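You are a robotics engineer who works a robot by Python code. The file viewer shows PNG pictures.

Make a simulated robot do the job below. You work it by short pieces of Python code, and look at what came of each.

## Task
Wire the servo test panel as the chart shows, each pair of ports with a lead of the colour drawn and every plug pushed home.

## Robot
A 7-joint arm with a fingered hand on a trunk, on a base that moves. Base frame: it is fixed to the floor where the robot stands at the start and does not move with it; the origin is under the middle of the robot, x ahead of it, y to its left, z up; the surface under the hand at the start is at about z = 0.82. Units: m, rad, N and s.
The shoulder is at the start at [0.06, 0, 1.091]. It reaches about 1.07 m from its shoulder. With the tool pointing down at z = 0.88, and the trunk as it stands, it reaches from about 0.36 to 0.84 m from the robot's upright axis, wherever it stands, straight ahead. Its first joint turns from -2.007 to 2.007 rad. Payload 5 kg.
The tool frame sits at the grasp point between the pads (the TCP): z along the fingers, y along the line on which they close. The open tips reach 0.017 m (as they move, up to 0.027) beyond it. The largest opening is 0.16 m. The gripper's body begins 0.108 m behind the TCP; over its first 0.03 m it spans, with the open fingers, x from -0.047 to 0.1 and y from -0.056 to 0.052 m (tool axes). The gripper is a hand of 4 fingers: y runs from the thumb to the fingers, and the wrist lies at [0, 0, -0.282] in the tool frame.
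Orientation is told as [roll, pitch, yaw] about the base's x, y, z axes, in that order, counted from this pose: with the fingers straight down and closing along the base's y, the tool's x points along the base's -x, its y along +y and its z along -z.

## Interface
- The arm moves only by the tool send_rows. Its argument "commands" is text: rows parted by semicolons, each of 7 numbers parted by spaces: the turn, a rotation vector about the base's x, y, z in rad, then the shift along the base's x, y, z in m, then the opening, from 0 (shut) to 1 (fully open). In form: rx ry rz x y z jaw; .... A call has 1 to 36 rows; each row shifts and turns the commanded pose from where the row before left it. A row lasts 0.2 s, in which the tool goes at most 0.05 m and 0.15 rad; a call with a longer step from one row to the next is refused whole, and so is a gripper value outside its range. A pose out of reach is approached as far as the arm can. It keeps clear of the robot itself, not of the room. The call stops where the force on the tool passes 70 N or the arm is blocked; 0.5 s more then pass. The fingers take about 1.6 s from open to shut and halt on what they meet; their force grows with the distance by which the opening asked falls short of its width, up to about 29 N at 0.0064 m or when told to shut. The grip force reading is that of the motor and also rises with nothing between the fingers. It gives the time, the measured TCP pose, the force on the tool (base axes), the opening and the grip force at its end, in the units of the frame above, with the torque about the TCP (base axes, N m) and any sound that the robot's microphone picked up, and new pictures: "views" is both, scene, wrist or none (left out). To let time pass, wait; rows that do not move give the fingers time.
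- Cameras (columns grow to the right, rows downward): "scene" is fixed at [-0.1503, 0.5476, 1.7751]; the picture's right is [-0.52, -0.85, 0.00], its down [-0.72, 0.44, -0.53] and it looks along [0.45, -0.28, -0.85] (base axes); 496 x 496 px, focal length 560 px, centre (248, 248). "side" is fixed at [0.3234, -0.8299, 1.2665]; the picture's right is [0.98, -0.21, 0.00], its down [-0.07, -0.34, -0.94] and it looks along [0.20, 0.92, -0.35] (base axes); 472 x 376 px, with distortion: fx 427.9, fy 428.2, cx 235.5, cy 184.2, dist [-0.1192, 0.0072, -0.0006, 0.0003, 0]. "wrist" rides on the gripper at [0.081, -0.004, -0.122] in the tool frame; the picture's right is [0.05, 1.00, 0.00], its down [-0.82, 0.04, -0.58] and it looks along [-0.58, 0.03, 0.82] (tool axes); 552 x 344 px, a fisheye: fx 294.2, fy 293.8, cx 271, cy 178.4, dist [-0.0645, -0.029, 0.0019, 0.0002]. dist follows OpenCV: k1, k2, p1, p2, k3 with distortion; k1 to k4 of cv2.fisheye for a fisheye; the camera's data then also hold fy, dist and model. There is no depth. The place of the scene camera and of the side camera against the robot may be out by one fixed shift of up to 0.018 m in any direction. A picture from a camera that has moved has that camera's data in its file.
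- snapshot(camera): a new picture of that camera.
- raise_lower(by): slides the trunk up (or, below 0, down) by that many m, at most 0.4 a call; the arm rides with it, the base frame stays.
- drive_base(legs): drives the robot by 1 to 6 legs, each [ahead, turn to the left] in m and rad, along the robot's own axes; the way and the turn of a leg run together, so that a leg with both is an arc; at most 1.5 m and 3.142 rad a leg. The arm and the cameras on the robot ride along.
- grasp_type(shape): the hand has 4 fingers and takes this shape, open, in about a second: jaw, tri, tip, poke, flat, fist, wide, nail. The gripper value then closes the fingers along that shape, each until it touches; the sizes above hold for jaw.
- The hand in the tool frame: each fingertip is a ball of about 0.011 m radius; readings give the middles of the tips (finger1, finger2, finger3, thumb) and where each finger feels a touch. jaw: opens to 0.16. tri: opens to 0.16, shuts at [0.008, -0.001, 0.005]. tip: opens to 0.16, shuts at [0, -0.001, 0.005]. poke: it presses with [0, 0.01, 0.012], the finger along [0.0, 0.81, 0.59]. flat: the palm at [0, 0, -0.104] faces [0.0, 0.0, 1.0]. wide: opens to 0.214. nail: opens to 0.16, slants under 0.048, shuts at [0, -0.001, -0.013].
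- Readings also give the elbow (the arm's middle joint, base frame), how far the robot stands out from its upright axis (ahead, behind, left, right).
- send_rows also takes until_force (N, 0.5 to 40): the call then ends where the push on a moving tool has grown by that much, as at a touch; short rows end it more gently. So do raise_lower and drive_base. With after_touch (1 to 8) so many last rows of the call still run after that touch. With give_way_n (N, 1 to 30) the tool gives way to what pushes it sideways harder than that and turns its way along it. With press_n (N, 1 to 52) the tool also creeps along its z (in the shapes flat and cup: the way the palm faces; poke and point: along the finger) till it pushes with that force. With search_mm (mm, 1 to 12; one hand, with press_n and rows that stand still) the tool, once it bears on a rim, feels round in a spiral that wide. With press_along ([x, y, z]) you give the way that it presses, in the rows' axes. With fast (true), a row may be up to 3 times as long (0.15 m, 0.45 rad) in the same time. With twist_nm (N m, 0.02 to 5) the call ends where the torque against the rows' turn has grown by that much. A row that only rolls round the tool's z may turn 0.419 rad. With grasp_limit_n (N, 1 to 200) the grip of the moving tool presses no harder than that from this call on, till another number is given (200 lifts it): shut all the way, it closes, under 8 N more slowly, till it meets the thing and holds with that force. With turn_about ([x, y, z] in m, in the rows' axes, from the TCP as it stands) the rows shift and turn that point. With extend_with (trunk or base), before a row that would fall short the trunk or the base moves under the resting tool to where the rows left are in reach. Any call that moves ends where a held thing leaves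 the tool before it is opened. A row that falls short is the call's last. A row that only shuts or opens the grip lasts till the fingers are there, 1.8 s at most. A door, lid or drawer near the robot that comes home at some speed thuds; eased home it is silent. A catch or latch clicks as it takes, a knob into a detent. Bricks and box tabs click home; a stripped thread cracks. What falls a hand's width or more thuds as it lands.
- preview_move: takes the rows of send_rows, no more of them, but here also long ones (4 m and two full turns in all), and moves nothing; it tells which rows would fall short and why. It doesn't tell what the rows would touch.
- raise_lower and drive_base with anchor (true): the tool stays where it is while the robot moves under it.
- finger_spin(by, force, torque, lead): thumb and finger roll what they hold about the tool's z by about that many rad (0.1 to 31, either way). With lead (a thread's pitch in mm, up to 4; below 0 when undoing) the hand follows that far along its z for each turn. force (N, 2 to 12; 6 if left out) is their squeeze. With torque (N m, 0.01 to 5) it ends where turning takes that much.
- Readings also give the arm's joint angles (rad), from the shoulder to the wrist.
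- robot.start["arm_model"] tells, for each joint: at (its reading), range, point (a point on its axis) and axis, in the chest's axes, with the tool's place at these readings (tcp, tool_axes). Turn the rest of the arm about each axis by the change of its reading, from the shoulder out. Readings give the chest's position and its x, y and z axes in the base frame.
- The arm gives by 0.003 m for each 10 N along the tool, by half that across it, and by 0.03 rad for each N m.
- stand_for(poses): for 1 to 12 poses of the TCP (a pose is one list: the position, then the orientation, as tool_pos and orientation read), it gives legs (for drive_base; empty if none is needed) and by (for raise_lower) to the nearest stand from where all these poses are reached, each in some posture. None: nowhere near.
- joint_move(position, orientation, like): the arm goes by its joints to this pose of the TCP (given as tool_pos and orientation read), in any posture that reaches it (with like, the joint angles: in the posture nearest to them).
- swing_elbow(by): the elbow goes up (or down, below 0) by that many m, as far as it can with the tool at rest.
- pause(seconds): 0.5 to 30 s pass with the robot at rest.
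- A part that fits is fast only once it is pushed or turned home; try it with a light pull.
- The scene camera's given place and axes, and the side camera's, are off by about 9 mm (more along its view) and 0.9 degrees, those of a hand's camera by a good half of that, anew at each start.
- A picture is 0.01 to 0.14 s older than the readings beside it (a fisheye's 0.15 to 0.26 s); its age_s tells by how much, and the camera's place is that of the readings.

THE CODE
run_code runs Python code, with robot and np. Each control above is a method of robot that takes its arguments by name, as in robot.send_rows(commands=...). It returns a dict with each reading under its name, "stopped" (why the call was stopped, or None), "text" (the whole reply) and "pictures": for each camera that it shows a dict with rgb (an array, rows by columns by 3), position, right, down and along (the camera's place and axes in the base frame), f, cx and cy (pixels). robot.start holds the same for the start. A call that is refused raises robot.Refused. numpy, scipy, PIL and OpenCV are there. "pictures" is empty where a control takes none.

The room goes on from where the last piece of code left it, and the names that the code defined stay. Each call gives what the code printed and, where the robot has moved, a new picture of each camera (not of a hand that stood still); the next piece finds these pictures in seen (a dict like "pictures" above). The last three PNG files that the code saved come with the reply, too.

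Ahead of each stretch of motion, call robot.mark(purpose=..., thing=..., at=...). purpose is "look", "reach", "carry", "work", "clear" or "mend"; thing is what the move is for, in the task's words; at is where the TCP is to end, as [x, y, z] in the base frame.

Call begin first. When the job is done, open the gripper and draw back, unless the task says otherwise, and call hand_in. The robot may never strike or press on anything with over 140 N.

Request:
begin()

```text
The code runs in /workdir/runs/start0.
time_s: 0.0
tool_pos: [0.4056, 0.3645, 1.0793]
orientation: [0.0, 0.0, 0.0]
contact_force: [0.3, -0.5, 0.6]
moment: [0.0, 0.0, -0.01]
finger_gap: 0.1603
grasp_force: 0.0
shape: jaw
fingertips: [[0.0297, 0.089, 0.0072], [0.0, 0.0908, 0.0067], [-0.0291, 0.0899, 0.0075], [0.0004, -0.092, 0.0047]]
joint angles: [-0.464, 0.227, 0.403, 1.717, -0.508, 1.443, -1.094]
elbow: [0.1632, 0.0697, 1.4603]
trunk travel left (down, up): [-0.7, 0.29]
robot x, y, heading: [0.0016, 0.0041, -0.001]
stands out: [0.468, 0.302, 0.466, 0.345]
chest position: [-0.0004, -0.0007, 1.0905]
chest axes: [[1.0, 0.0, 0.0], [0.0, 1.0, -0.0002], [0.0, 0.0002, 1.0]]
at 0 s; pictures: scene, wrist, side
```

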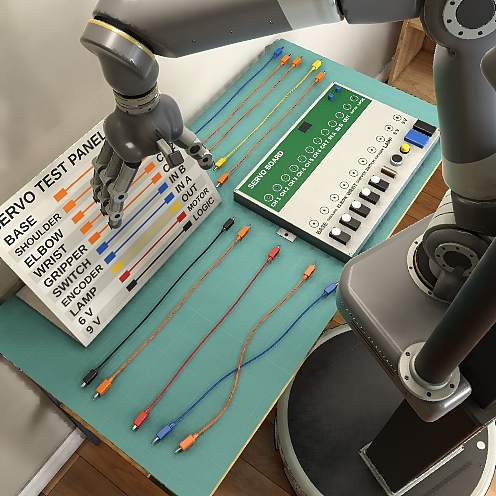

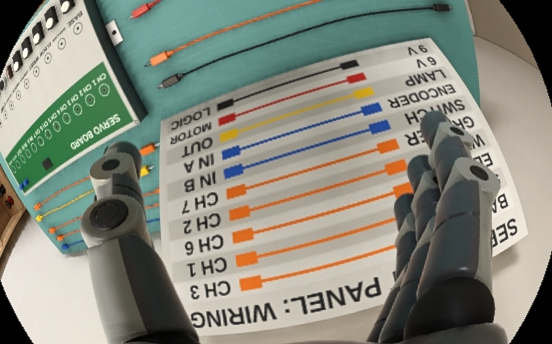

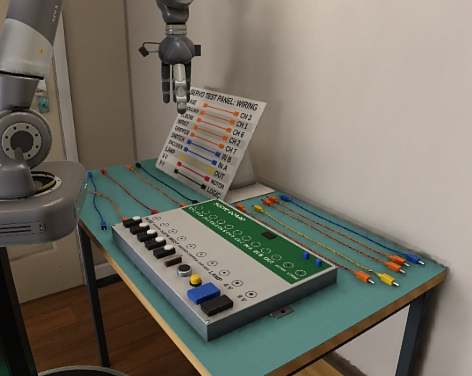

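```python
from PIL import Image
import cv2, json
print(robot.start.keys())
for k,v in robot.start['pictures'].items():
    print(k,{a:(b if a!='rgb' else b.shape) for a,b in v.items()})
print(robot.start['arm_model'])
def save(img,name,s=3,box=None):
    if box is not None:
        img=img[box[1]:box[3],box[0]:box[2]]
    Image.fromarray(cv2.resize(np.ascontiguousarray(img),None,fx=s,fy=s,interpolation=cv2.INTER_CUBIC)).save(name)
P0=robot.start['pictures']
save(P0['scene']['rgb'],'a.png',3)
save(P0['wrist']['rgb'][::-1,::-1],'b.png',3)
save(P0['side']['rgb'],'c.png',3)
```

```text
dict_keys(['stopped', 'text', 'time_s', 'tool_pos', 'orientation', 'contact_force', 'moment', 'finger_gap', 'grasp_force', 'shape', 'fingertips', 'joint angles', 'elbow', 'trunk travel left (down, up)', 'robot x, y, heading', 'stands out', 'chest position', 'chest axes', 'pictures', 'arm_model'])
scene {'position': array([-0.1503,  0.5476,  1.7751]), 'right': array([-0.5235, -0.852 ,  0.    ]), 'down': array([-0.7219,  0.4435, -0.5311]), 'along': array([ 0.4526, -0.278 , -0.8473]), 'f': 560.2, 'cx': 248.0, 'cy': 248.0, 'age_s': 0.066, 'rgb': (496, 496, 3)}
wrist {'position': array([0.3249, 0.3599, 1.2023]), 'right': array([-5.200e-02,  9.987e-01, -7.000e-04]), 'down': array([0.8154, 0.0429, 0.5773]), 'along': array([ 0.5765,  0.0294, -0.8166]), 'f': 294.2, 'cx': 271.0, 'cy': 178.4, 'fy': 293.8, 'dist': array([-0.0645, -0.029 ,  0.0019,  0.0002]), 'model': 'fisheye', 'age_s': 0.232, 'rgb': (344, 552, 3)}
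side {'position': array([ 0.3234, -0.8299,  1.2665]), 'right': array([ 0.9773, -0.2117,  0.    ]), 'down': array([-0.0737, -0.3402, -0.9375]), 'along': array([ 0.1985,  0.9162, -0.3481]), 'f': 427.9, 'cx': 235.5, 'cy': 184.2, 'fy': 428.2, 'dist': array([-0.1192,  0.0072, -0.0006,  0.0003,  0.    ]), 'model': 'radial', 'age_s': 0.044, 'rgb': (376, 472, 3)}
{'at': [-0.46356, 0.22654, 0.40317, 1.71653, -0.50841, 1.44269, -1.09502], 'range': [[-1.95477, 1.95477], [-0.31416, 2.70526], [-2.56563, 2.56563], [0.03491, 2.56563], [-2.86234, 2.86234], [-2.86234, 2.86234], [-3.00197, 3.00197]], 'point': [[0.06, -0.0002, -0.0999], [0.06, -0.0002, 0.0001], [0.0833, 0.0115, 0.1132], [0.1624, 0.0683, 0.3689], [0.2481, 0.1683, 0.3623], [0.406, 0.3633, 0.2699], [0.406, 0.3633, 0.1999]], 'axis': [[0.0, 0.0002, -1.0], [-0.4472, 0.8944, 0.0001], [0.2008, 0.1003, 0.9745], [-0.7533, 0.6517, 0.0882], [0.5904, 0.7293, -0.3458], [-0.3966, 0.7698, -0.5001], [0.0001, 0.0002, -1.0]], 'slides': [False, False, False, False, False, False, False], 'tcp': [0.406, 0.3633, -0.0118], 'tool_axes': [[-1.0, 0.0, -0.0001], [0.0, 1.0, 0.0002], [0.0001, 0.0002, -1.0]]}
at 0 s; pictures: a.png, b.png, c.png
```

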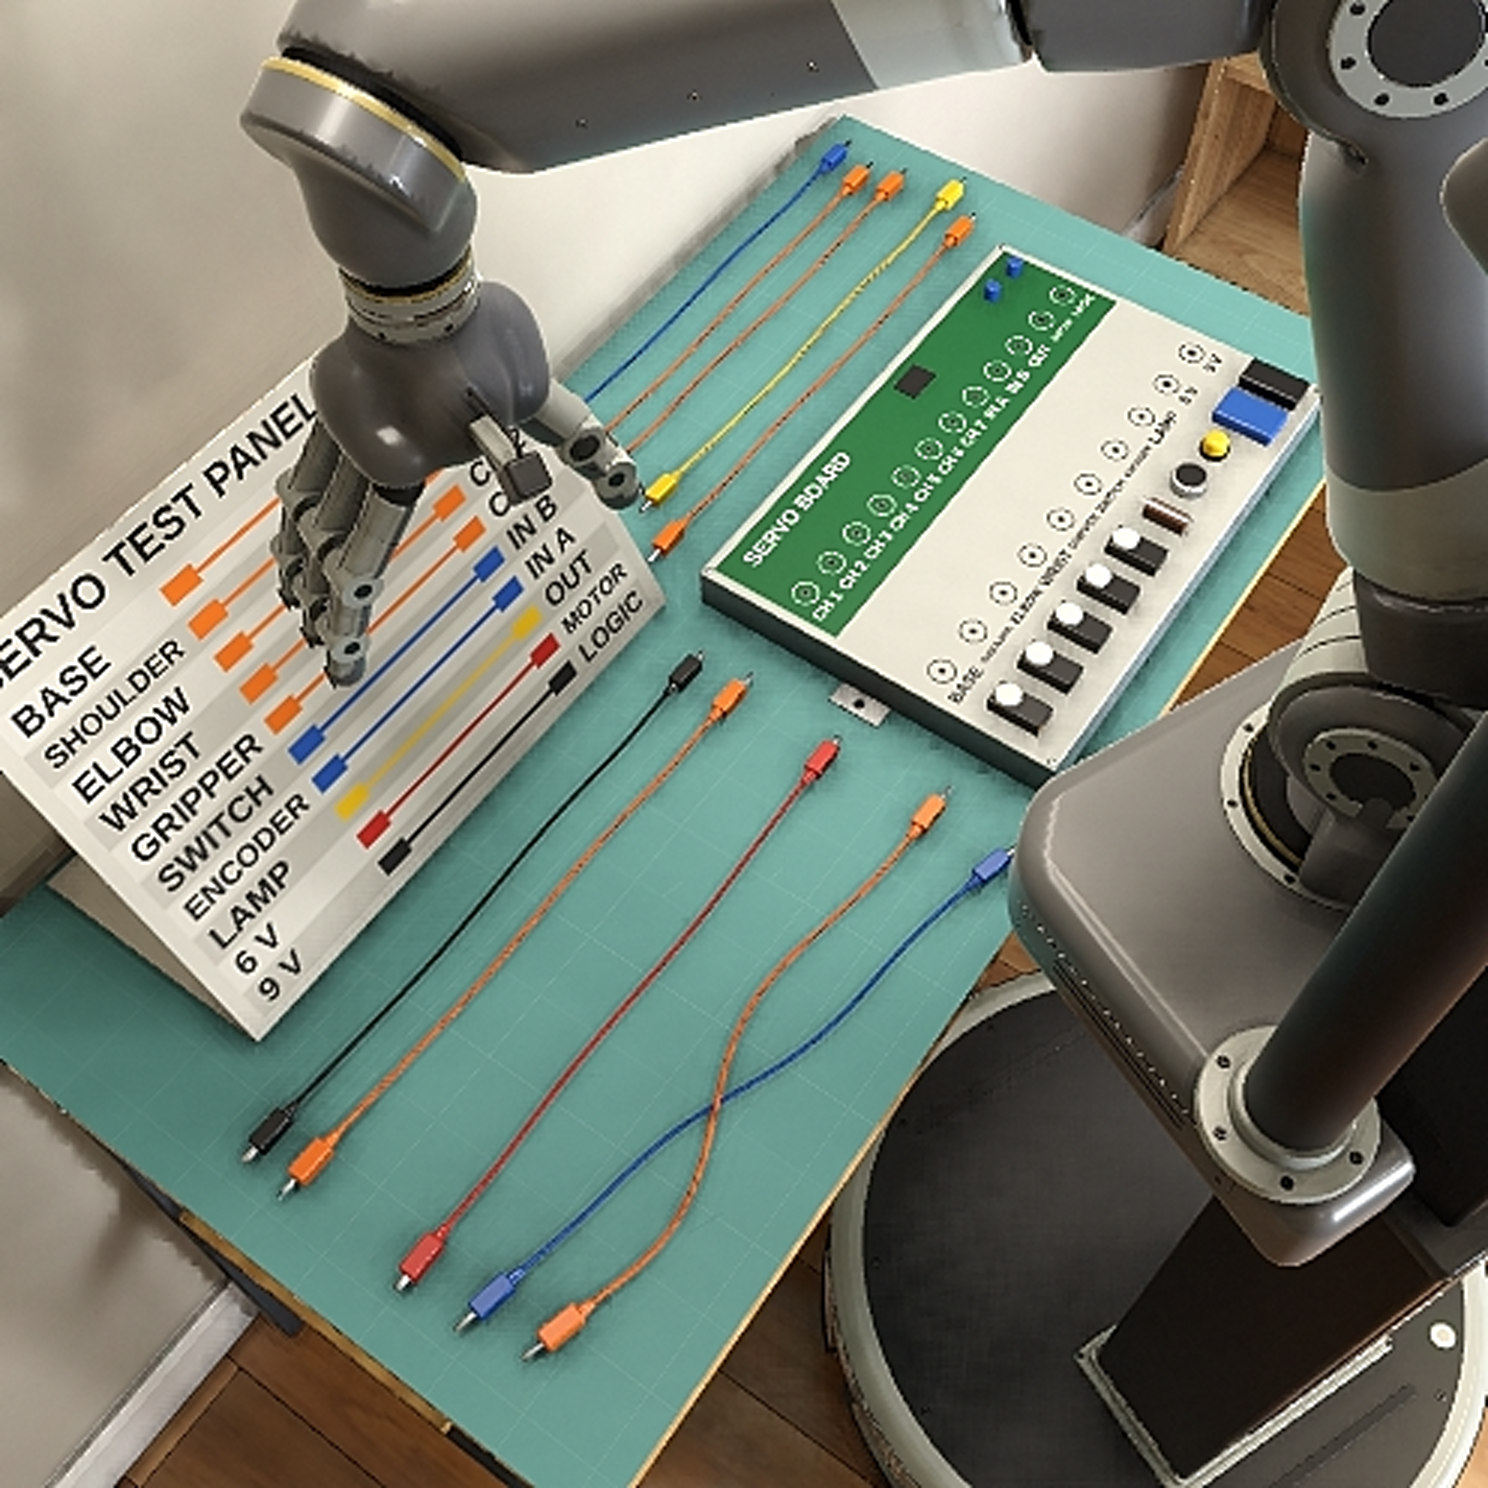

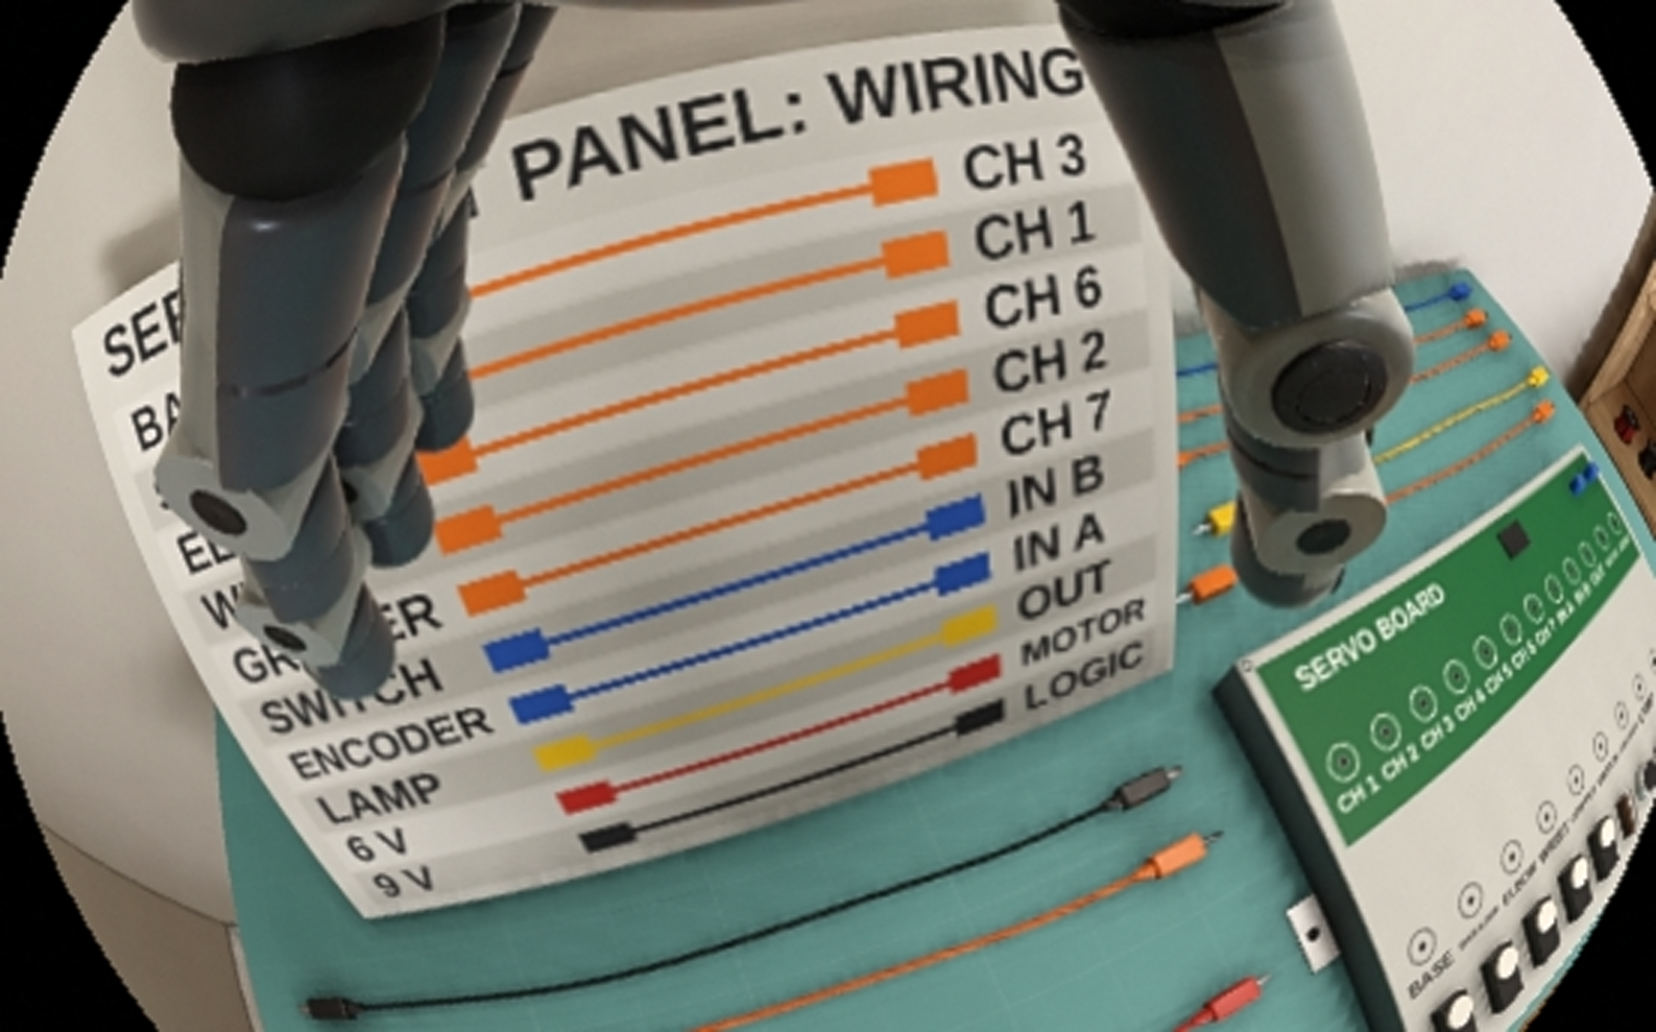

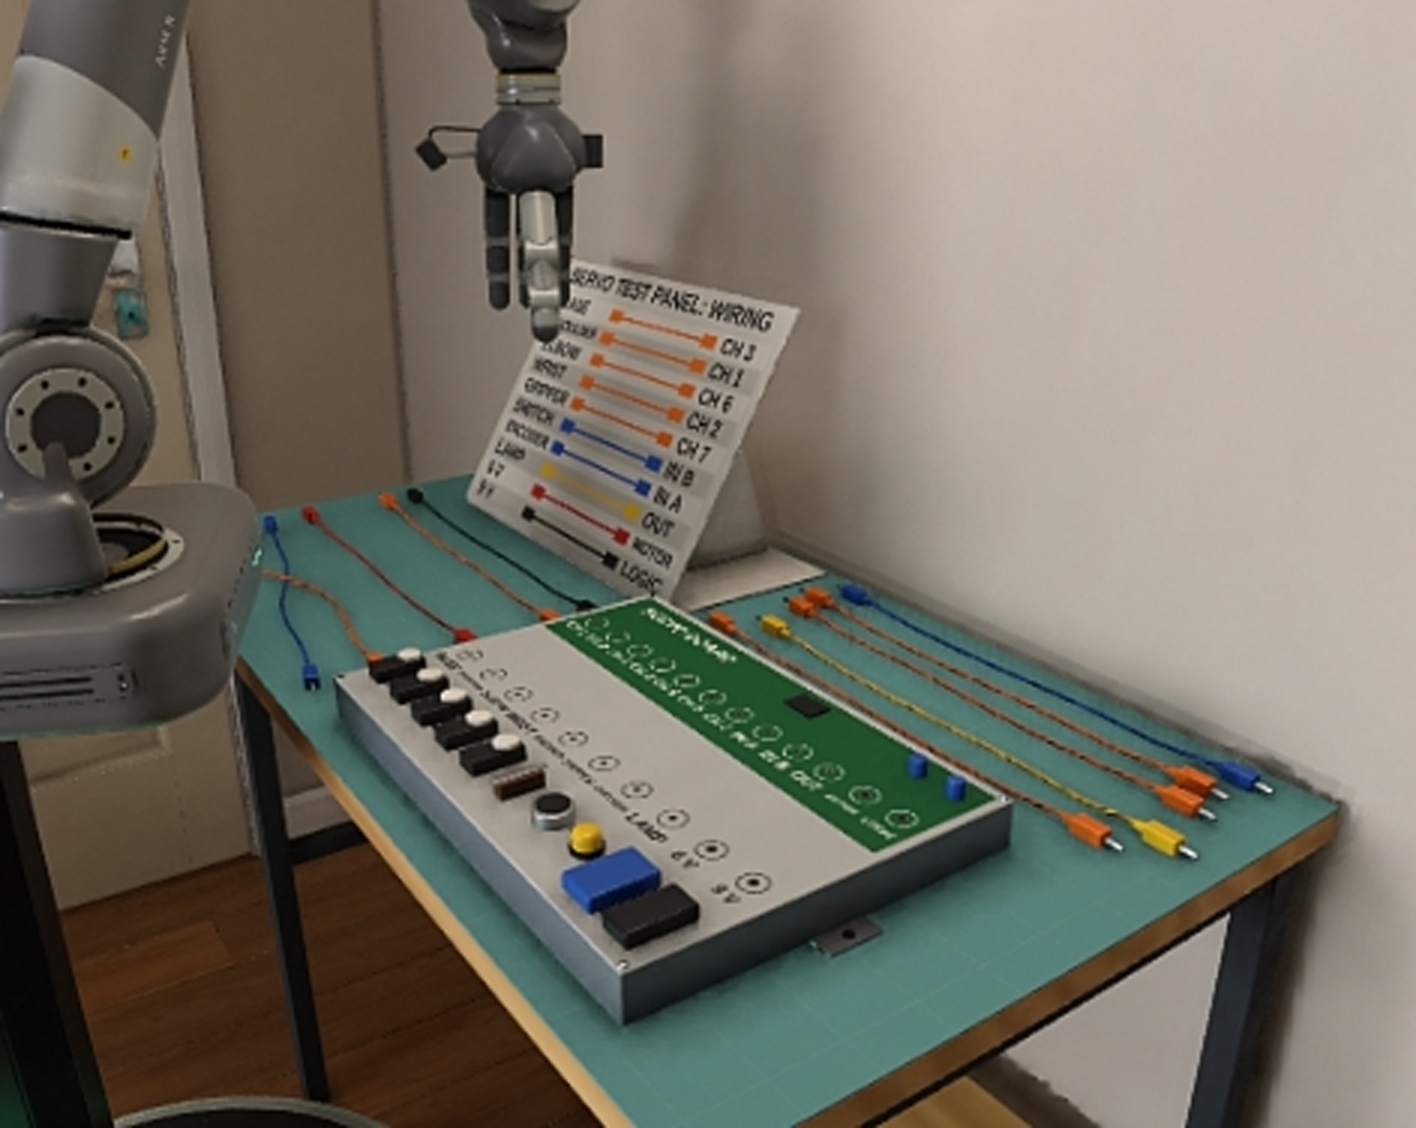

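```python
S=[robot.snapshot(camera='scene') for i in range(2)]
print(S[0].keys(), S[0]['text'])
a=S[0]['pictures']['scene']['rgb'].astype(float); b=S[1]['pictures']['scene']['rgb'].astype(float)
print(np.abs(a-b).mean(), np.abs(a-P0['scene']['rgb']).mean())
save(P0['scene']['rgb'],'a.png',7,(225,70,445,270))
save(P0['side']['rgb'],'b.png',6,(100,185,350,350))
save(P0['wrist']['rgb'],'c.png',8,(0,0,200,200))
```

```text
dict_keys(['stopped', 'text', 'taken', 'pictures']) taken
0.8675289412070759 0.8718768968955949
at 0 s; pictures: a.png, b.png, c.png
```

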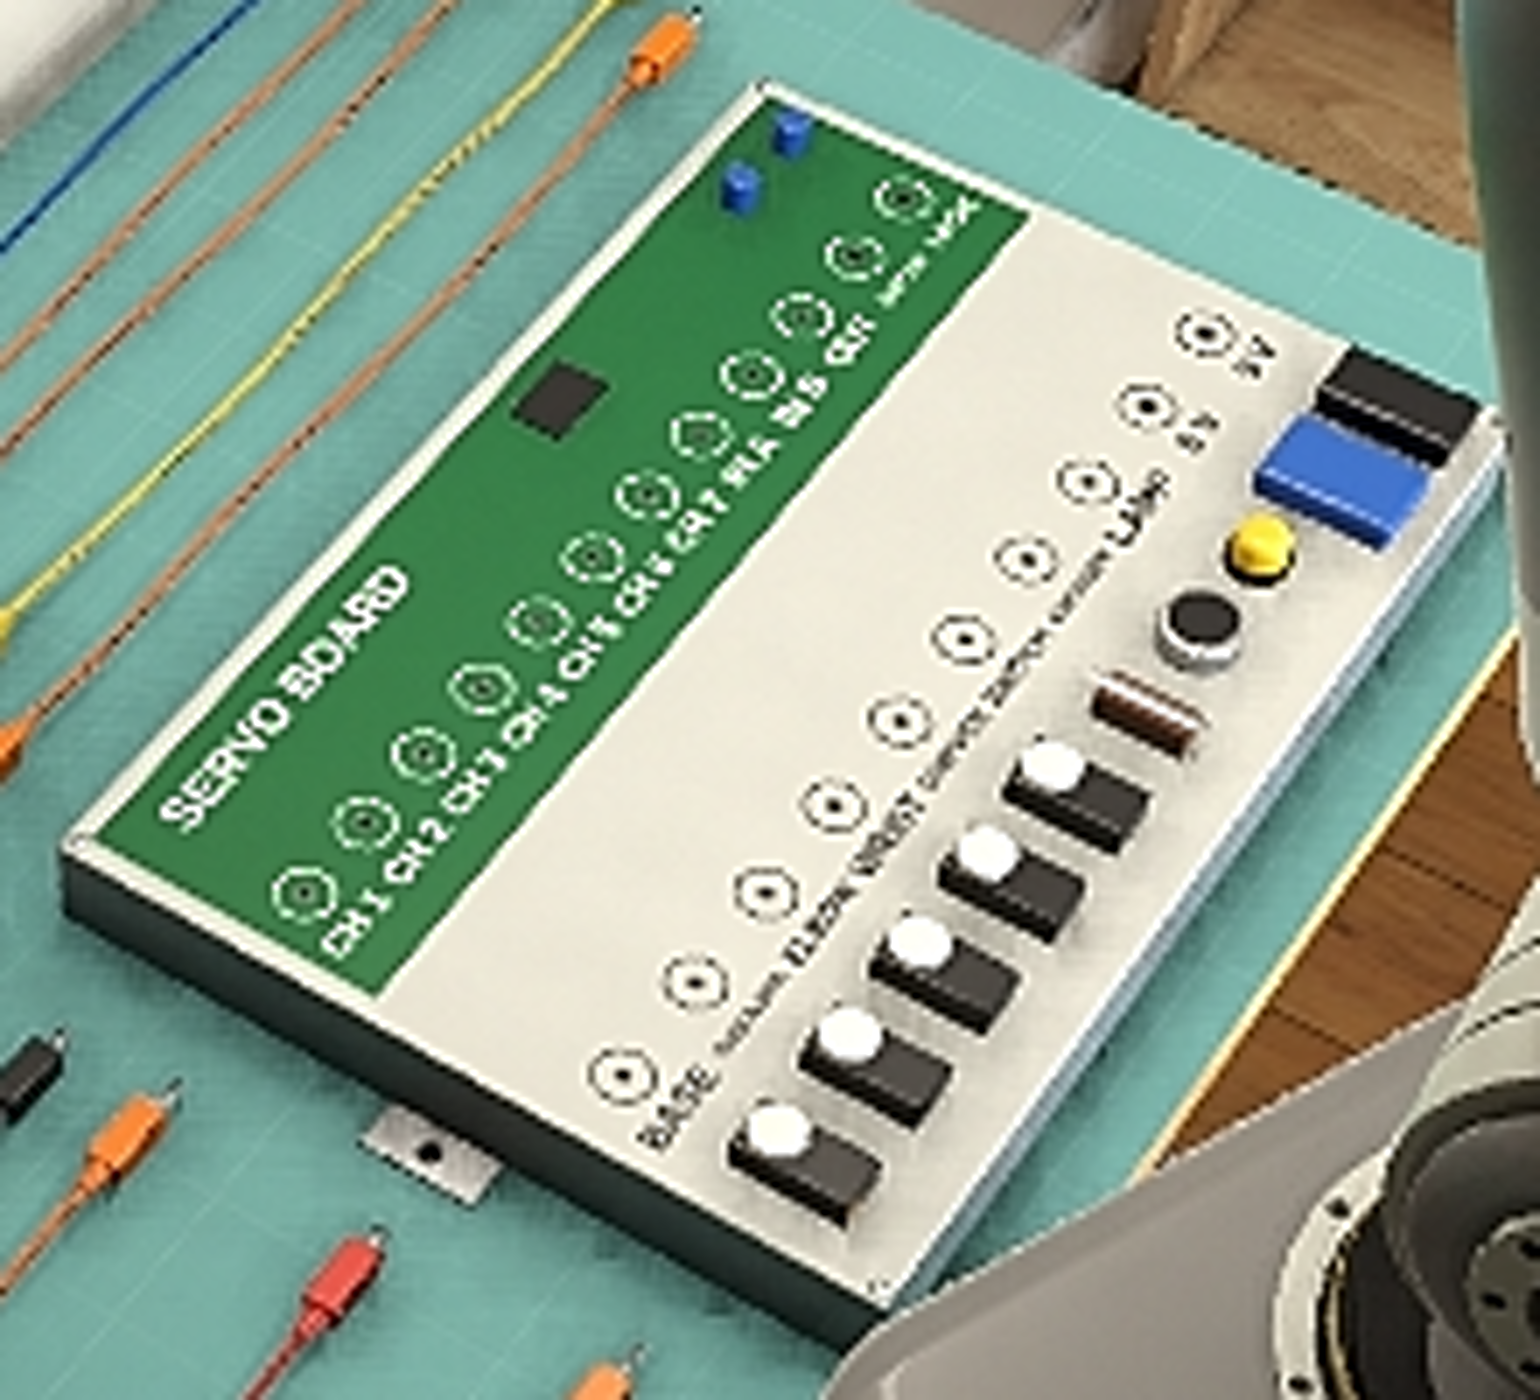

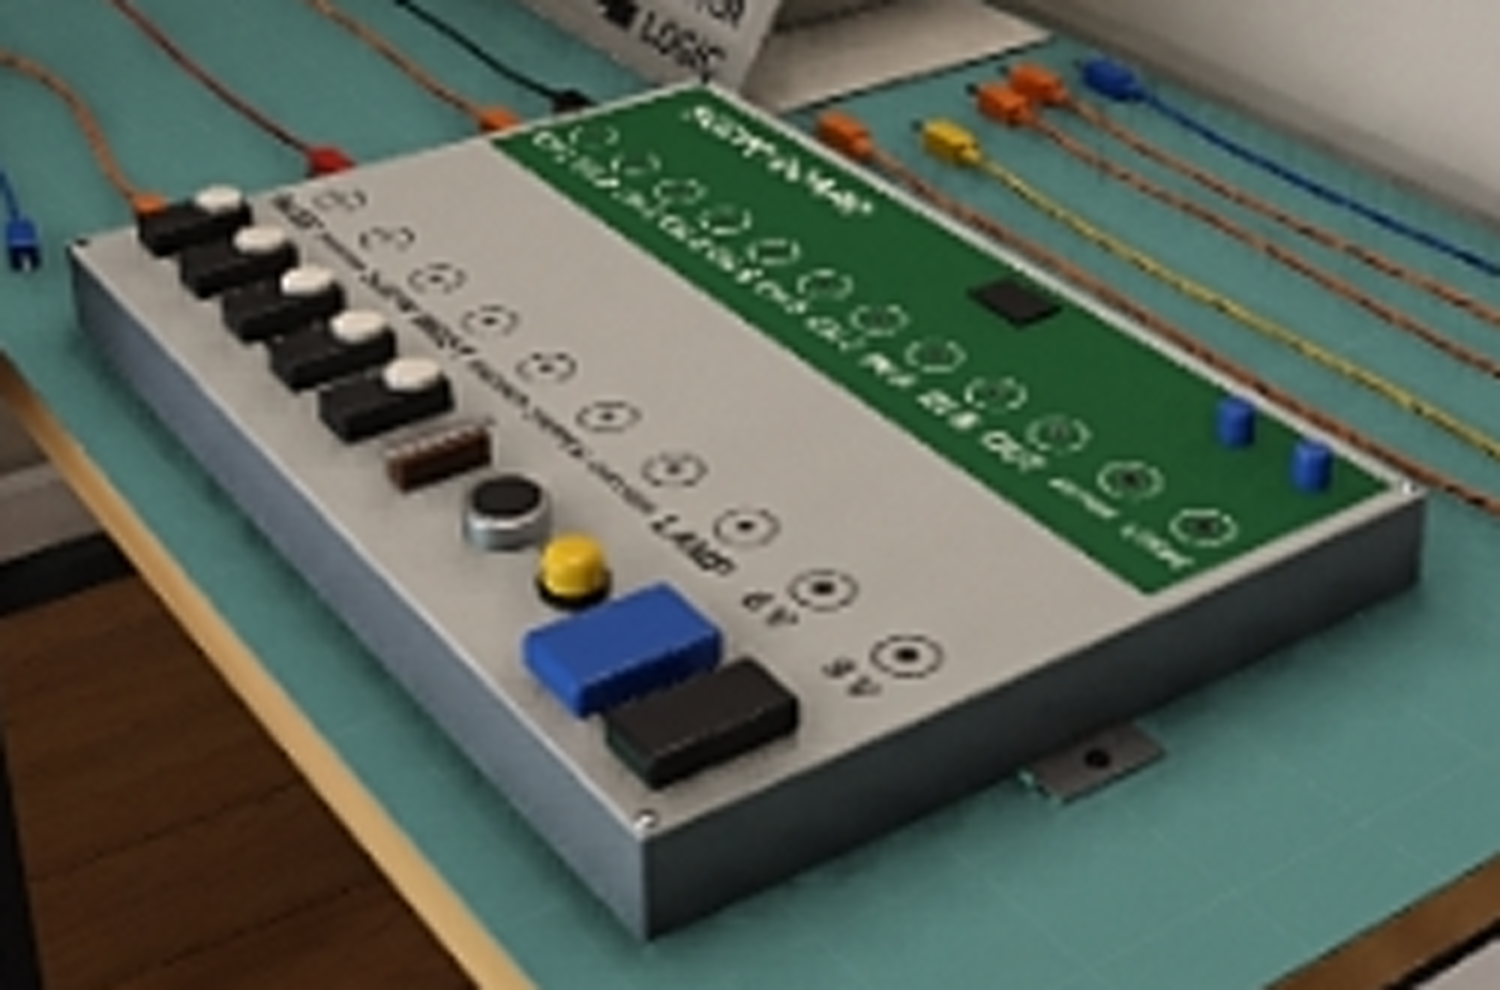

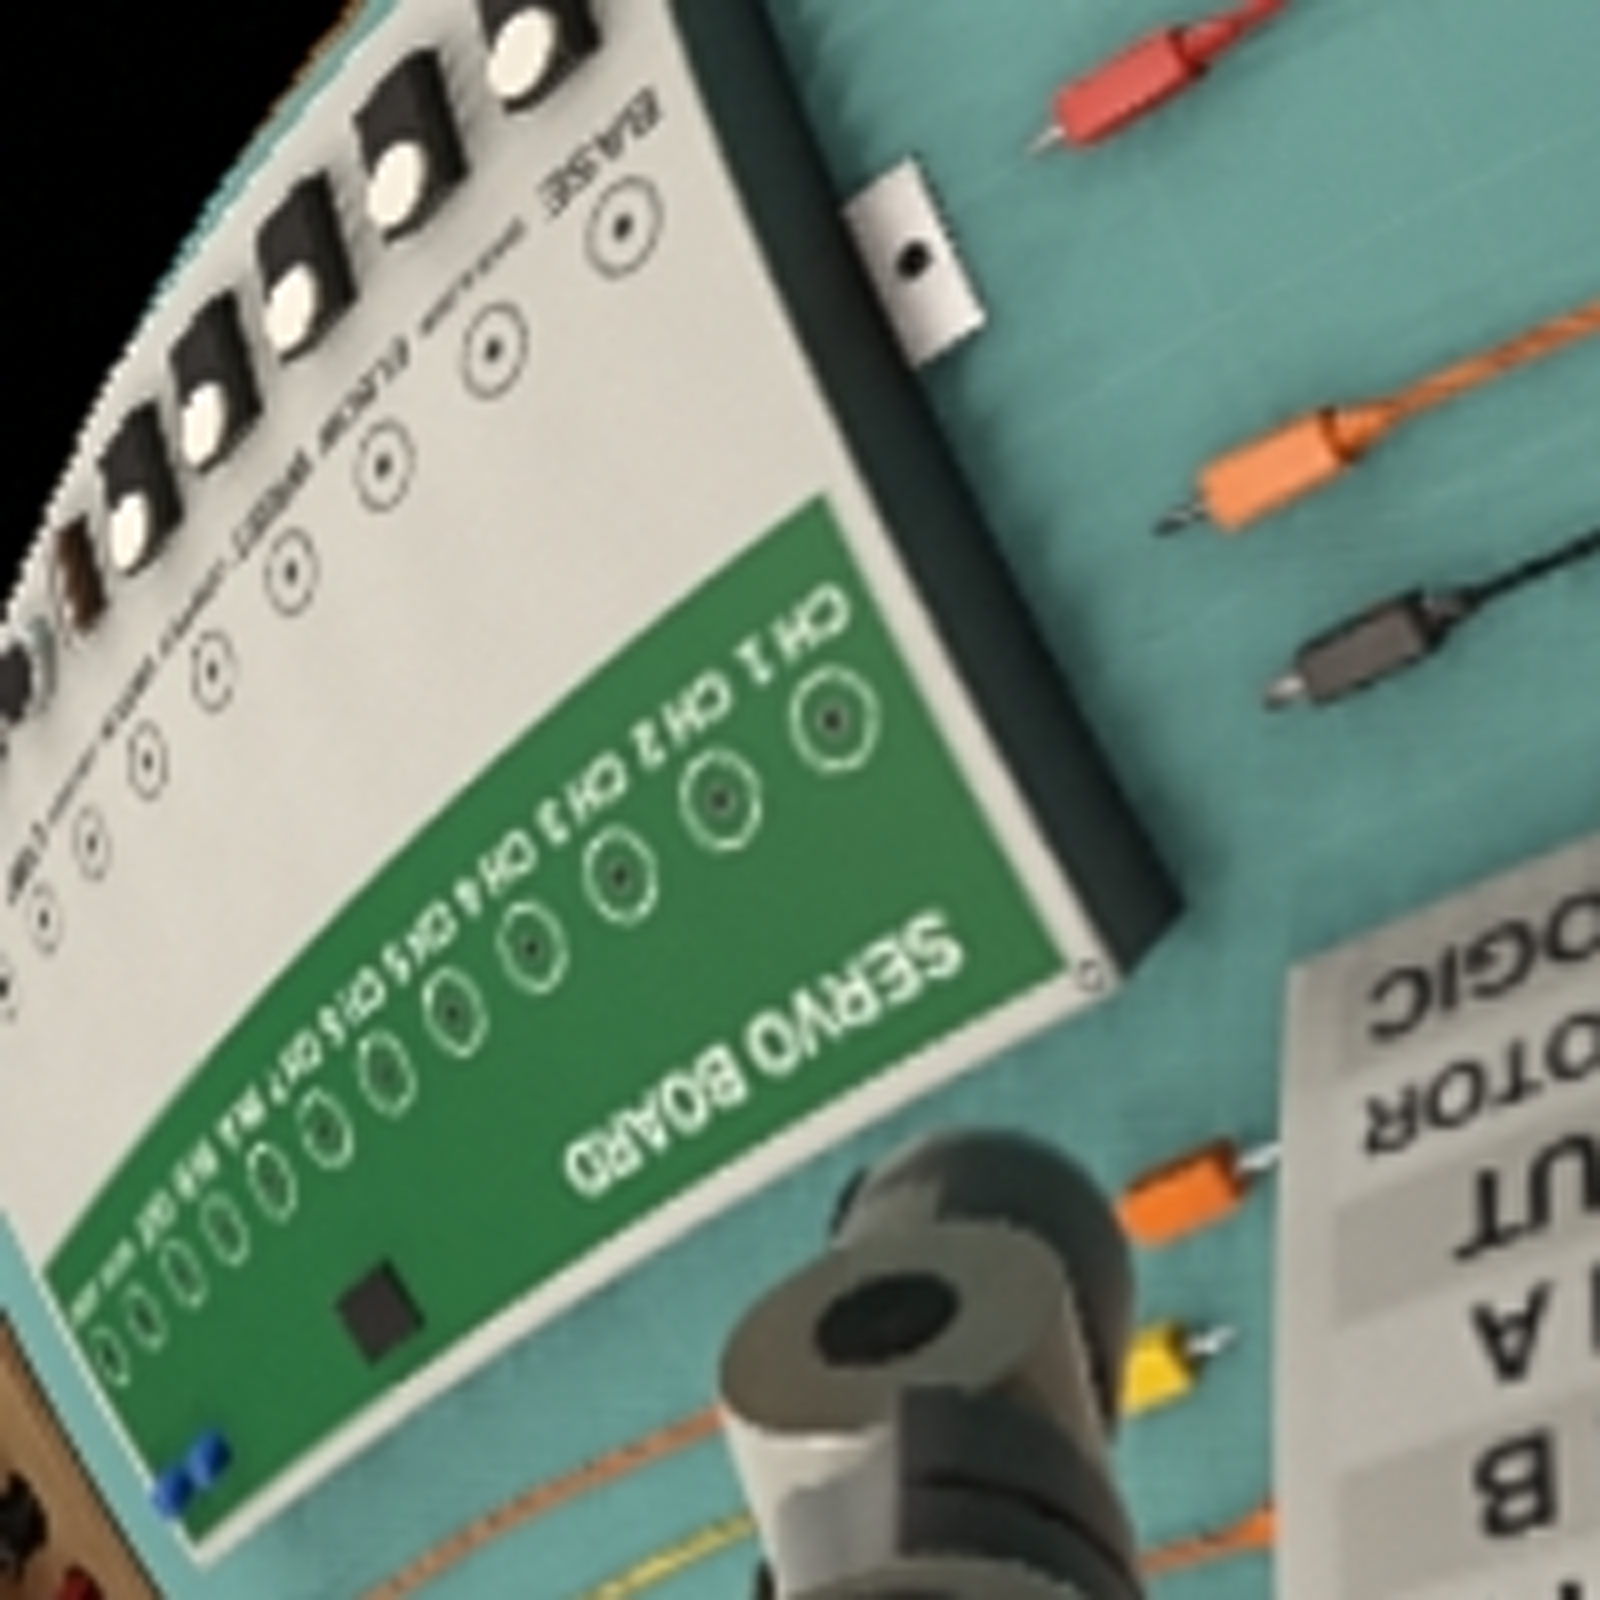

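```python
from scipy.spatial.transform import Rotation as Rot
from scipy.optimize import least_squares
np.set_printoptions(precision=4,suppress=True,linewidth=170)
def camR(c):
    M=np.array([c['right'],c['down'],c['along']]).T
    u,s,vt=np.linalg.svd(M); return u@vt
def proj_c(c,Xc):
    Xc=np.atleast_2d(Xc); x=Xc[:,0]/Xc[:,2]; y=Xc[:,1]/Xc[:,2]
    m=c.get('model')
    if m=='fisheye':
        rr=np.hypot(Xc[:,0],Xc[:,1])+1e-12; th=np.arctan2(rr,Xc[:,2]); k=c['dist']
        td=th*(1+k[0]*th**2+k[1]*th**4+k[2]*th**6+k[3]*th**8); x=Xc[:,0]/rr*td; y=Xc[:,1]/rr*td
    elif m=='radial':
        k1,k2,p1,p2,k3=c['dist']; r2=x*x+y*y; d=1+k1*r2+k2*r2**2+k3*r2**3
        x,y=x*d+2*p1*x*y+p2*(r2+2*x*x), y*d+p1*(r2+2*y*y)+2*p2*x*y
    return np.stack([c['f']*x+c['cx'],c.get('fy',c['f'])*y+c['cy']],1)
def proj(c,X):
    return proj_c(c,(np.atleast_2d(X)-c['position'])@camR(c))
def ray(c,uv):
    uv=np.atleast_2d(uv).astype(float); x=(uv[:,0]-c['cx'])/c['f']; y=(uv[:,1]-c['cy'])/c.get('fy',c['f'])
    m=c.get('model')
    if m=='fisheye':
        td=np.hypot(x,y)+1e-12; th=td.copy(); k=c['dist']
        for i in range(30):
            f=th*(1+k[0]*th**2+k[1]*th**4+k[2]*th**6+k[3]*th**8)-td
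            df=1+3*k[0]*th**2+5*k[1]*th**4+7*k[2]*th**6+9*k[3]*th**8
            th=th-f/df
        d=np.stack([np.sin(th)*x/td,np.sin(th)*y/td,np.cos(th)],1)
    else:
        if m=='radial':
            K=np.array([[c['f'],0,c['cx']],[0,c['fy'],c['cy']],[0,0,1]])
            p=cv2.undistortPoints(uv.reshape(-1,1,2),K,np.array(c['dist'])).reshape(-1,2); x,y=p[:,0],p[:,1]
        d=np.stack([x,y,np.ones_like(x)],1); d/=np.linalg.norm(d,axis=1)[:,None]
    return d@camR(c).T
def onz(c,uv,z):
    d=ray(c,uv); return c['position']+d*((z-c['position'][2])/d[:,2])[:,None]
def tri(obs):
    A=np.zeros((3,3)); b=np.zeros(3)
    for c,uv in obs:
        d=ray(c,uv)[0]; M=np.eye(3)-np.outer(d,d); A+=M; b+=M@c['position']
    return np.linalg.solve(A,b)
def un(pts,s,box=(0,0)):
    return np.array(pts,float)/s+np.array(box[:2])-0.5
FAR=['CH1','CH2','CH3','CH4','CH5','CH6','CH7','INA','INB','OUT','MOTOR','LOGIC']
NEAR=['BASE','SHOULDER','ELBOW','WRIST','GRIPPER','SWITCH','ENCODER','LAMP','6V','9V']
sc_far=un([(304,892),(366,822),(423,754),(482,688),(539,622),(593,558),(647,496),(700,435),(752,375),(803,316),(853,257),(903,199)],7,(225,70))
sc_near=un([(622,1076),(696,984),(766,894),(833,806),(900,722),(964,640),(1026,560),(1088,482),(1148,406),(1206,333)],7,(225,70))
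sd_far=un([(591,136),(634,163),(680,191),(726,221),(775,252),(825,285),(879,319),(935,355),(996,394),(1059,435),(1128,480),(1203,526)],6,(100,185))
sd_near=un([(340,201),(387,239),(437,278),(490,321),(547,368),(608,416),(674,469),(745,526),(822,589),(907,655)],6,(100,185))
wr_far=un([(833,719),(719,800),(620,875),(532,947),(453,1012),(386,1072),(325,1129),(271,1181),(224,1228),(182,1272),(144,1314),(108,1354)],8)
wr_near=un([(623,226),(494,350),(383,466),(290,572),(212,670),(146,761),(90,841),(42,917)],8)
for i,n in enumerate(FAR):
    print(n,tri([(P0['scene'],sc_far[i]),(P0['side'],sd_far[i])]),tri([(P0['wrist'],wr_far[i]),(P0['side'],sd_far[i])]),tri([(P0['wrist'],wr_far[i]),(P0['scene'],sc_far[i])]))
for i,n in enumerate(NEAR):
    print(n,tri([(P0['scene'],sc_near[i]),(P0['side'],sd_near[i])]), tri([(P0['wrist'],wr_near[i]),(P0['side'],sd_near[i])]) if i<8 else '')
save(P0['scene']['rgb'],'a.png',8,(70,340,230,470))
save(P0['scene']['rgb'],'b.png',9,(200,190,350,320))
save(P0['side']['rgb'],'c.png',9,(290,225,450,305))
```

```text
CH1 [0.4361 0.1404 0.8431] [0.4341 0.1264 0.85  ] [0.4211 0.1467 0.8699]
CH2 [0.4492 0.11   0.8427] [0.4473 0.0955 0.8501] [0.4324 0.1188 0.872 ]
CH3 [0.4629 0.0804 0.8421] [0.4606 0.065  0.8502] [0.4432 0.0926 0.8751]
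CH4 [0.4756 0.0501 0.8417] [0.4736 0.0345 0.8504] [0.4553 0.0641 0.8752]
CH5 [0.4887 0.0198 0.8416] [0.4864 0.0036 0.8508] [0.4666 0.0363 0.8766]
CH6 [ 0.5015 -0.01    0.8413] [ 0.499  -0.0264  0.8509] [0.4785 0.0087 0.8772]
CH7 [ 0.5144 -0.04    0.8411] [ 0.5118 -0.0568  0.8514] [ 0.4903 -0.0194  0.8778]
INA [ 0.5272 -0.0701  0.841 ] [ 0.5242 -0.0872  0.852 ] [ 0.5021 -0.0476  0.8783]
INB [ 0.5403 -0.1005  0.8406] [ 0.537  -0.1177  0.8521] [ 0.5143 -0.0763  0.8782]
OUT [ 0.5532 -0.1309  0.8404] [ 0.5495 -0.148   0.8524] [ 0.5265 -0.1051  0.8781]
MOTOR [ 0.5667 -0.1619  0.8399] [ 0.5624 -0.1791  0.8526] [ 0.5388 -0.1341  0.8784]
LOGIC [ 0.5803 -0.1931  0.8399] [ 0.5754 -0.2109  0.8537] [ 0.5506 -0.1626  0.8799]
BASE [0.3316 0.0983 0.843 ] [0.3294 0.0838 0.8508]
SHOULDER [0.3475 0.0607 0.8426] [0.3456 0.0457 0.8508]
ELBOW [0.3636 0.0236 0.8427] [0.3616 0.0077 0.8516]
WRIST [ 0.3797 -0.0136  0.8424] [ 0.3774 -0.0305  0.8519]
GRIPPER [ 0.3957 -0.0512  0.8418] [ 0.3932 -0.0686  0.852 ]
SWITCH [ 0.4116 -0.0882  0.8418] [ 0.4091 -0.1061  0.8527]
ENCODER [ 0.4277 -0.1256  0.8414] [ 0.4246 -0.1439  0.8531]
LAMP [ 0.4436 -0.1633  0.8413] [ 0.4403 -0.1817  0.8537]
6V [ 0.4596 -0.2012  0.8408] 
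9V [ 0.4758 -0.2388  0.8405]
at 0 s; pictures: a.png, b.png, c.png
```

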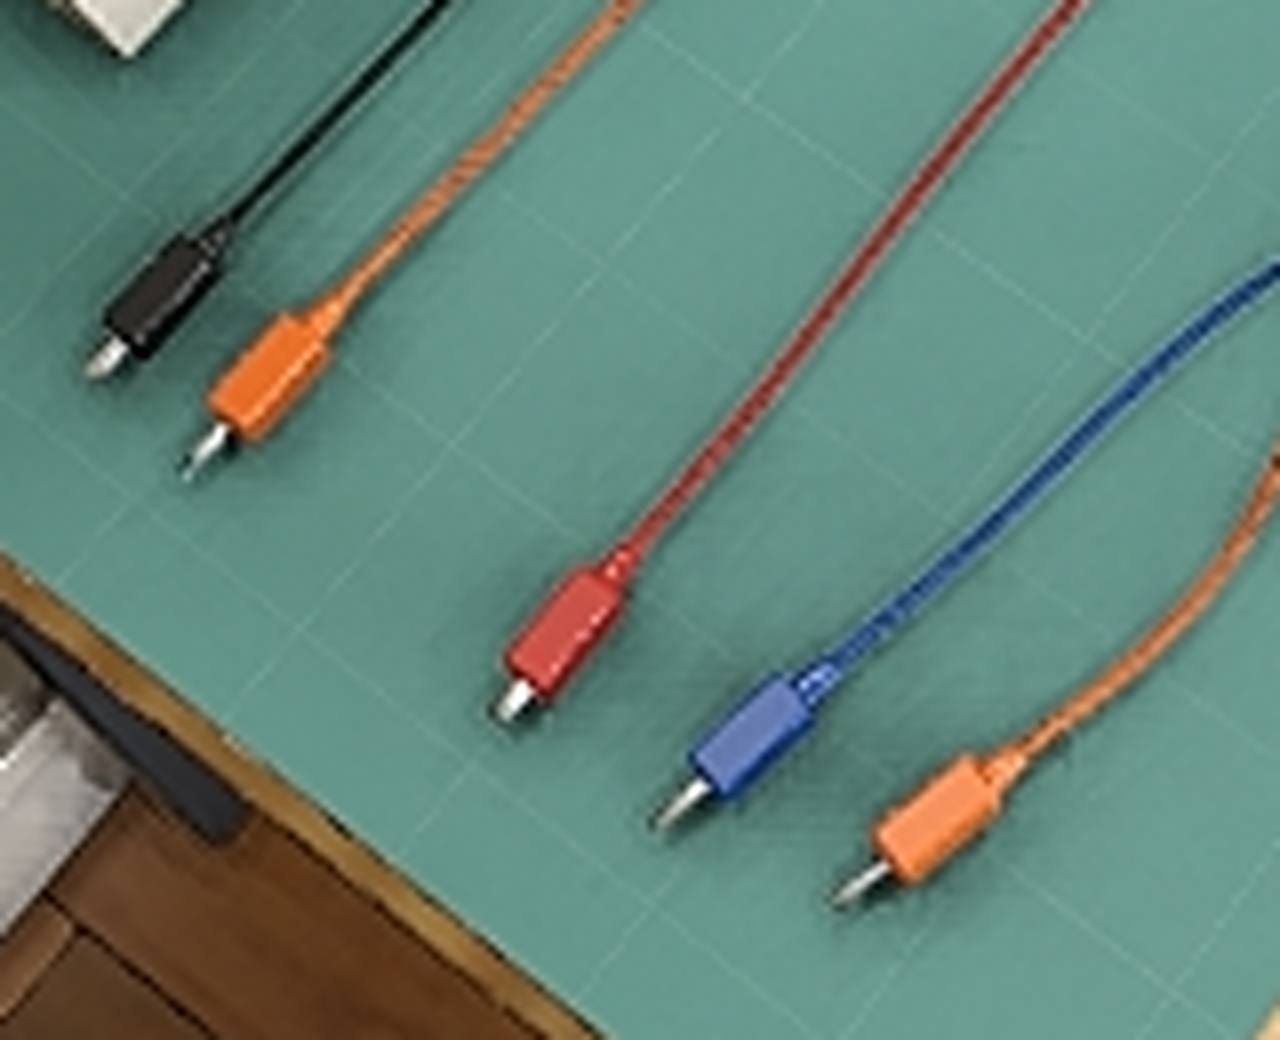

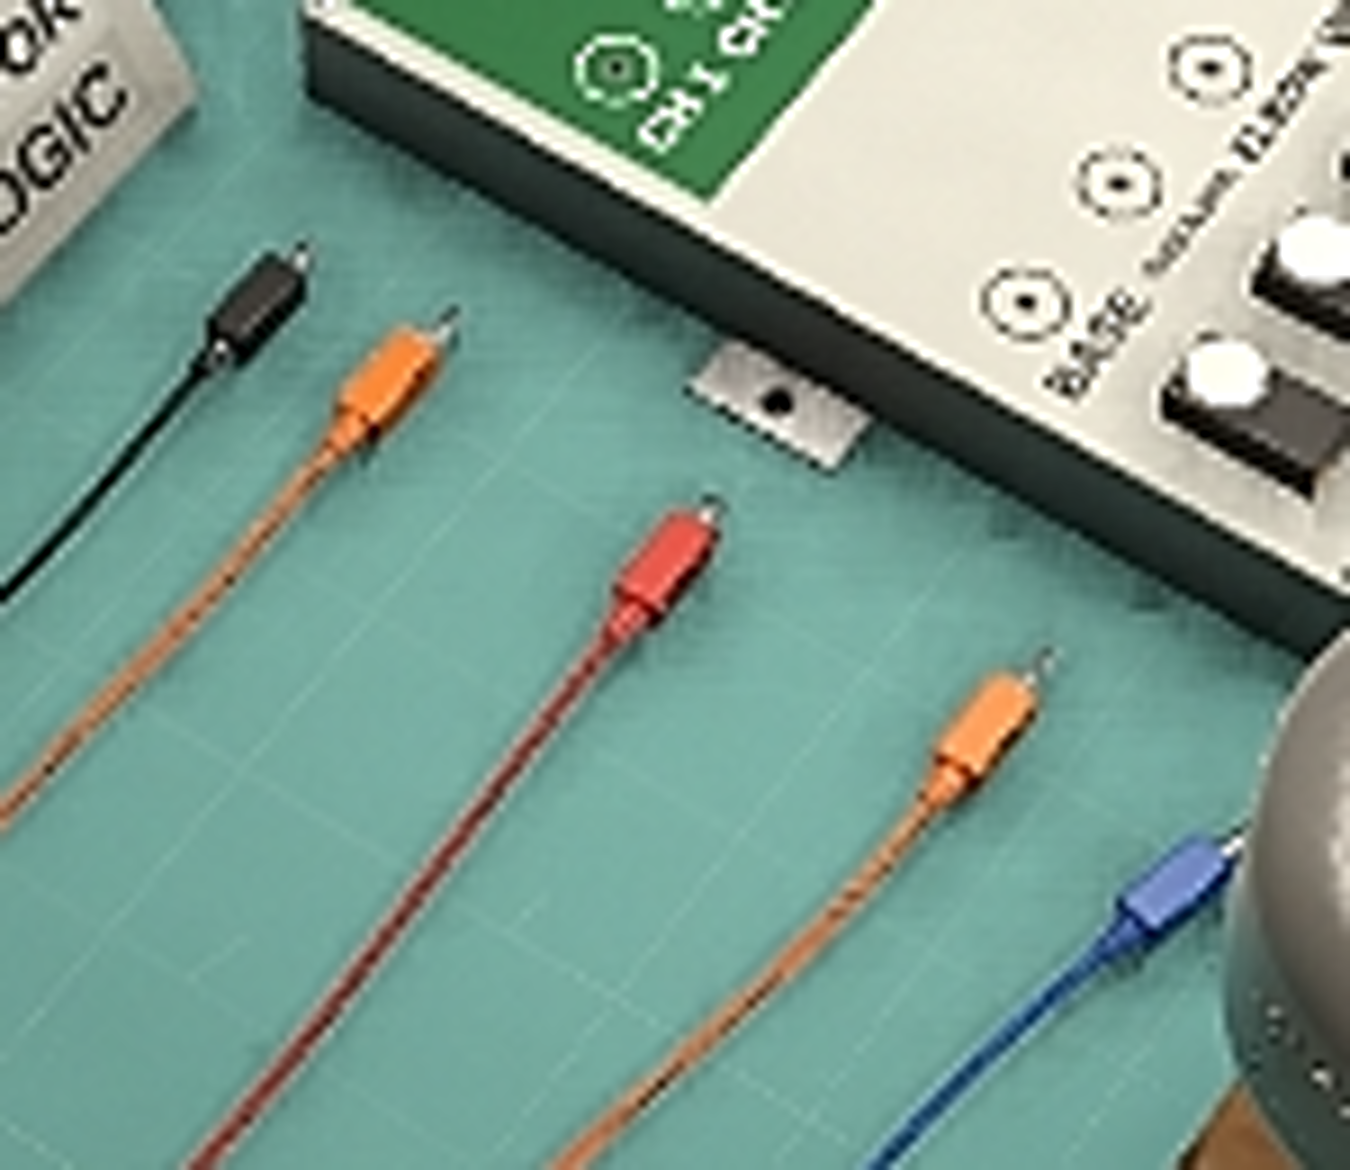

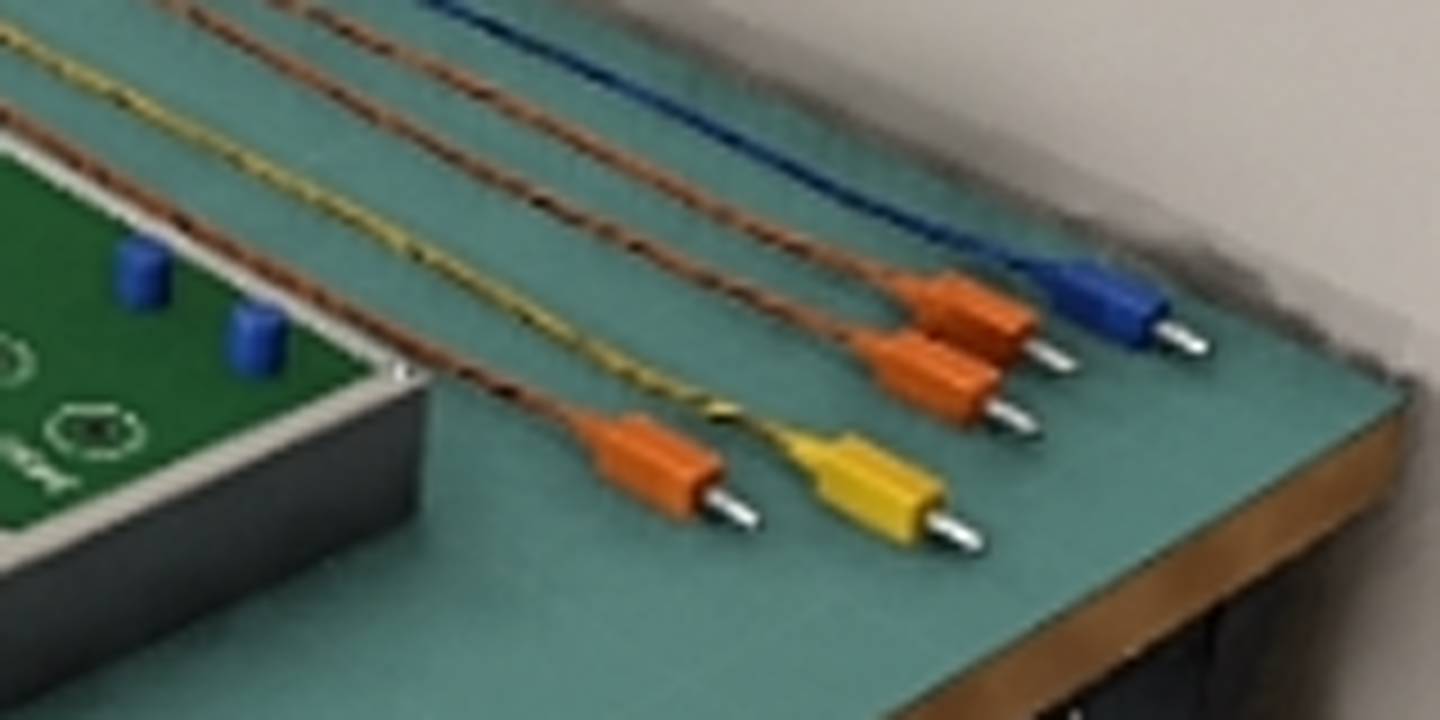

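```python
R0=np.diag([-1.,1.,-1.])
def toolR(o): return Rot.from_euler('xyz',o).as_matrix()@R0
def pose(r): return np.array(r['tool_pos'],float),toolR(r['orientation'])
p,Rm=pose(robot.start)
tips=p+np.array(robot.start['fingertips'])@Rm.T
for k in ['scene','side','wrist']: print(k,proj(P0[k],tips))
def draw(c,name,s,box,pts3=None,pts2=None,rad=3,rot=False):
    img=cv2.resize(np.ascontiguousarray(c['rgb'][box[1]:box[3],box[0]:box[2]]),None,fx=s,fy=s,interpolation=cv2.INTER_CUBIC)
    L=[]
    if pts3 is not None: L+=[(q,(255,0,255)) for q in proj(c,pts3)]
    if pts2 is not None: L+=[(q,(0,255,255)) for q in np.atleast_2d(pts2)]
    for q,col in L:
        cv2.circle(img,(int(round((q[0]+.5-box[0])*s-.5)),int(round((q[1]+.5-box[1])*s-.5))),rad,col,-1)
    if name: Image.fromarray(img).save(name)
    return img
draw(P0['scene'],'a.png',8,(80,130,240,250),tips)
draw(P0['side'],'b.png',7,(140,70,310,220),tips)
draw(P0['scene'],'c.png',10,(250,30,350,100))
```

```text
scene [[120.7991 216.587 ]
 [111.6565 203.6127]
 [104.6836 191.0603]
 [213.7222 156.2053]]
side [[160.9375  96.7527]
 [170.9507  96.0878]
 [180.7715  96.0183]
 [175.8064 105.8723]]
wrist [[435.4415 125.0077]
 [423.9809 170.0622]
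 [407.9697 206.5293]
 [112.2473 157.6015]]
at 0 s; pictures: a.png, b.png, c.png
```

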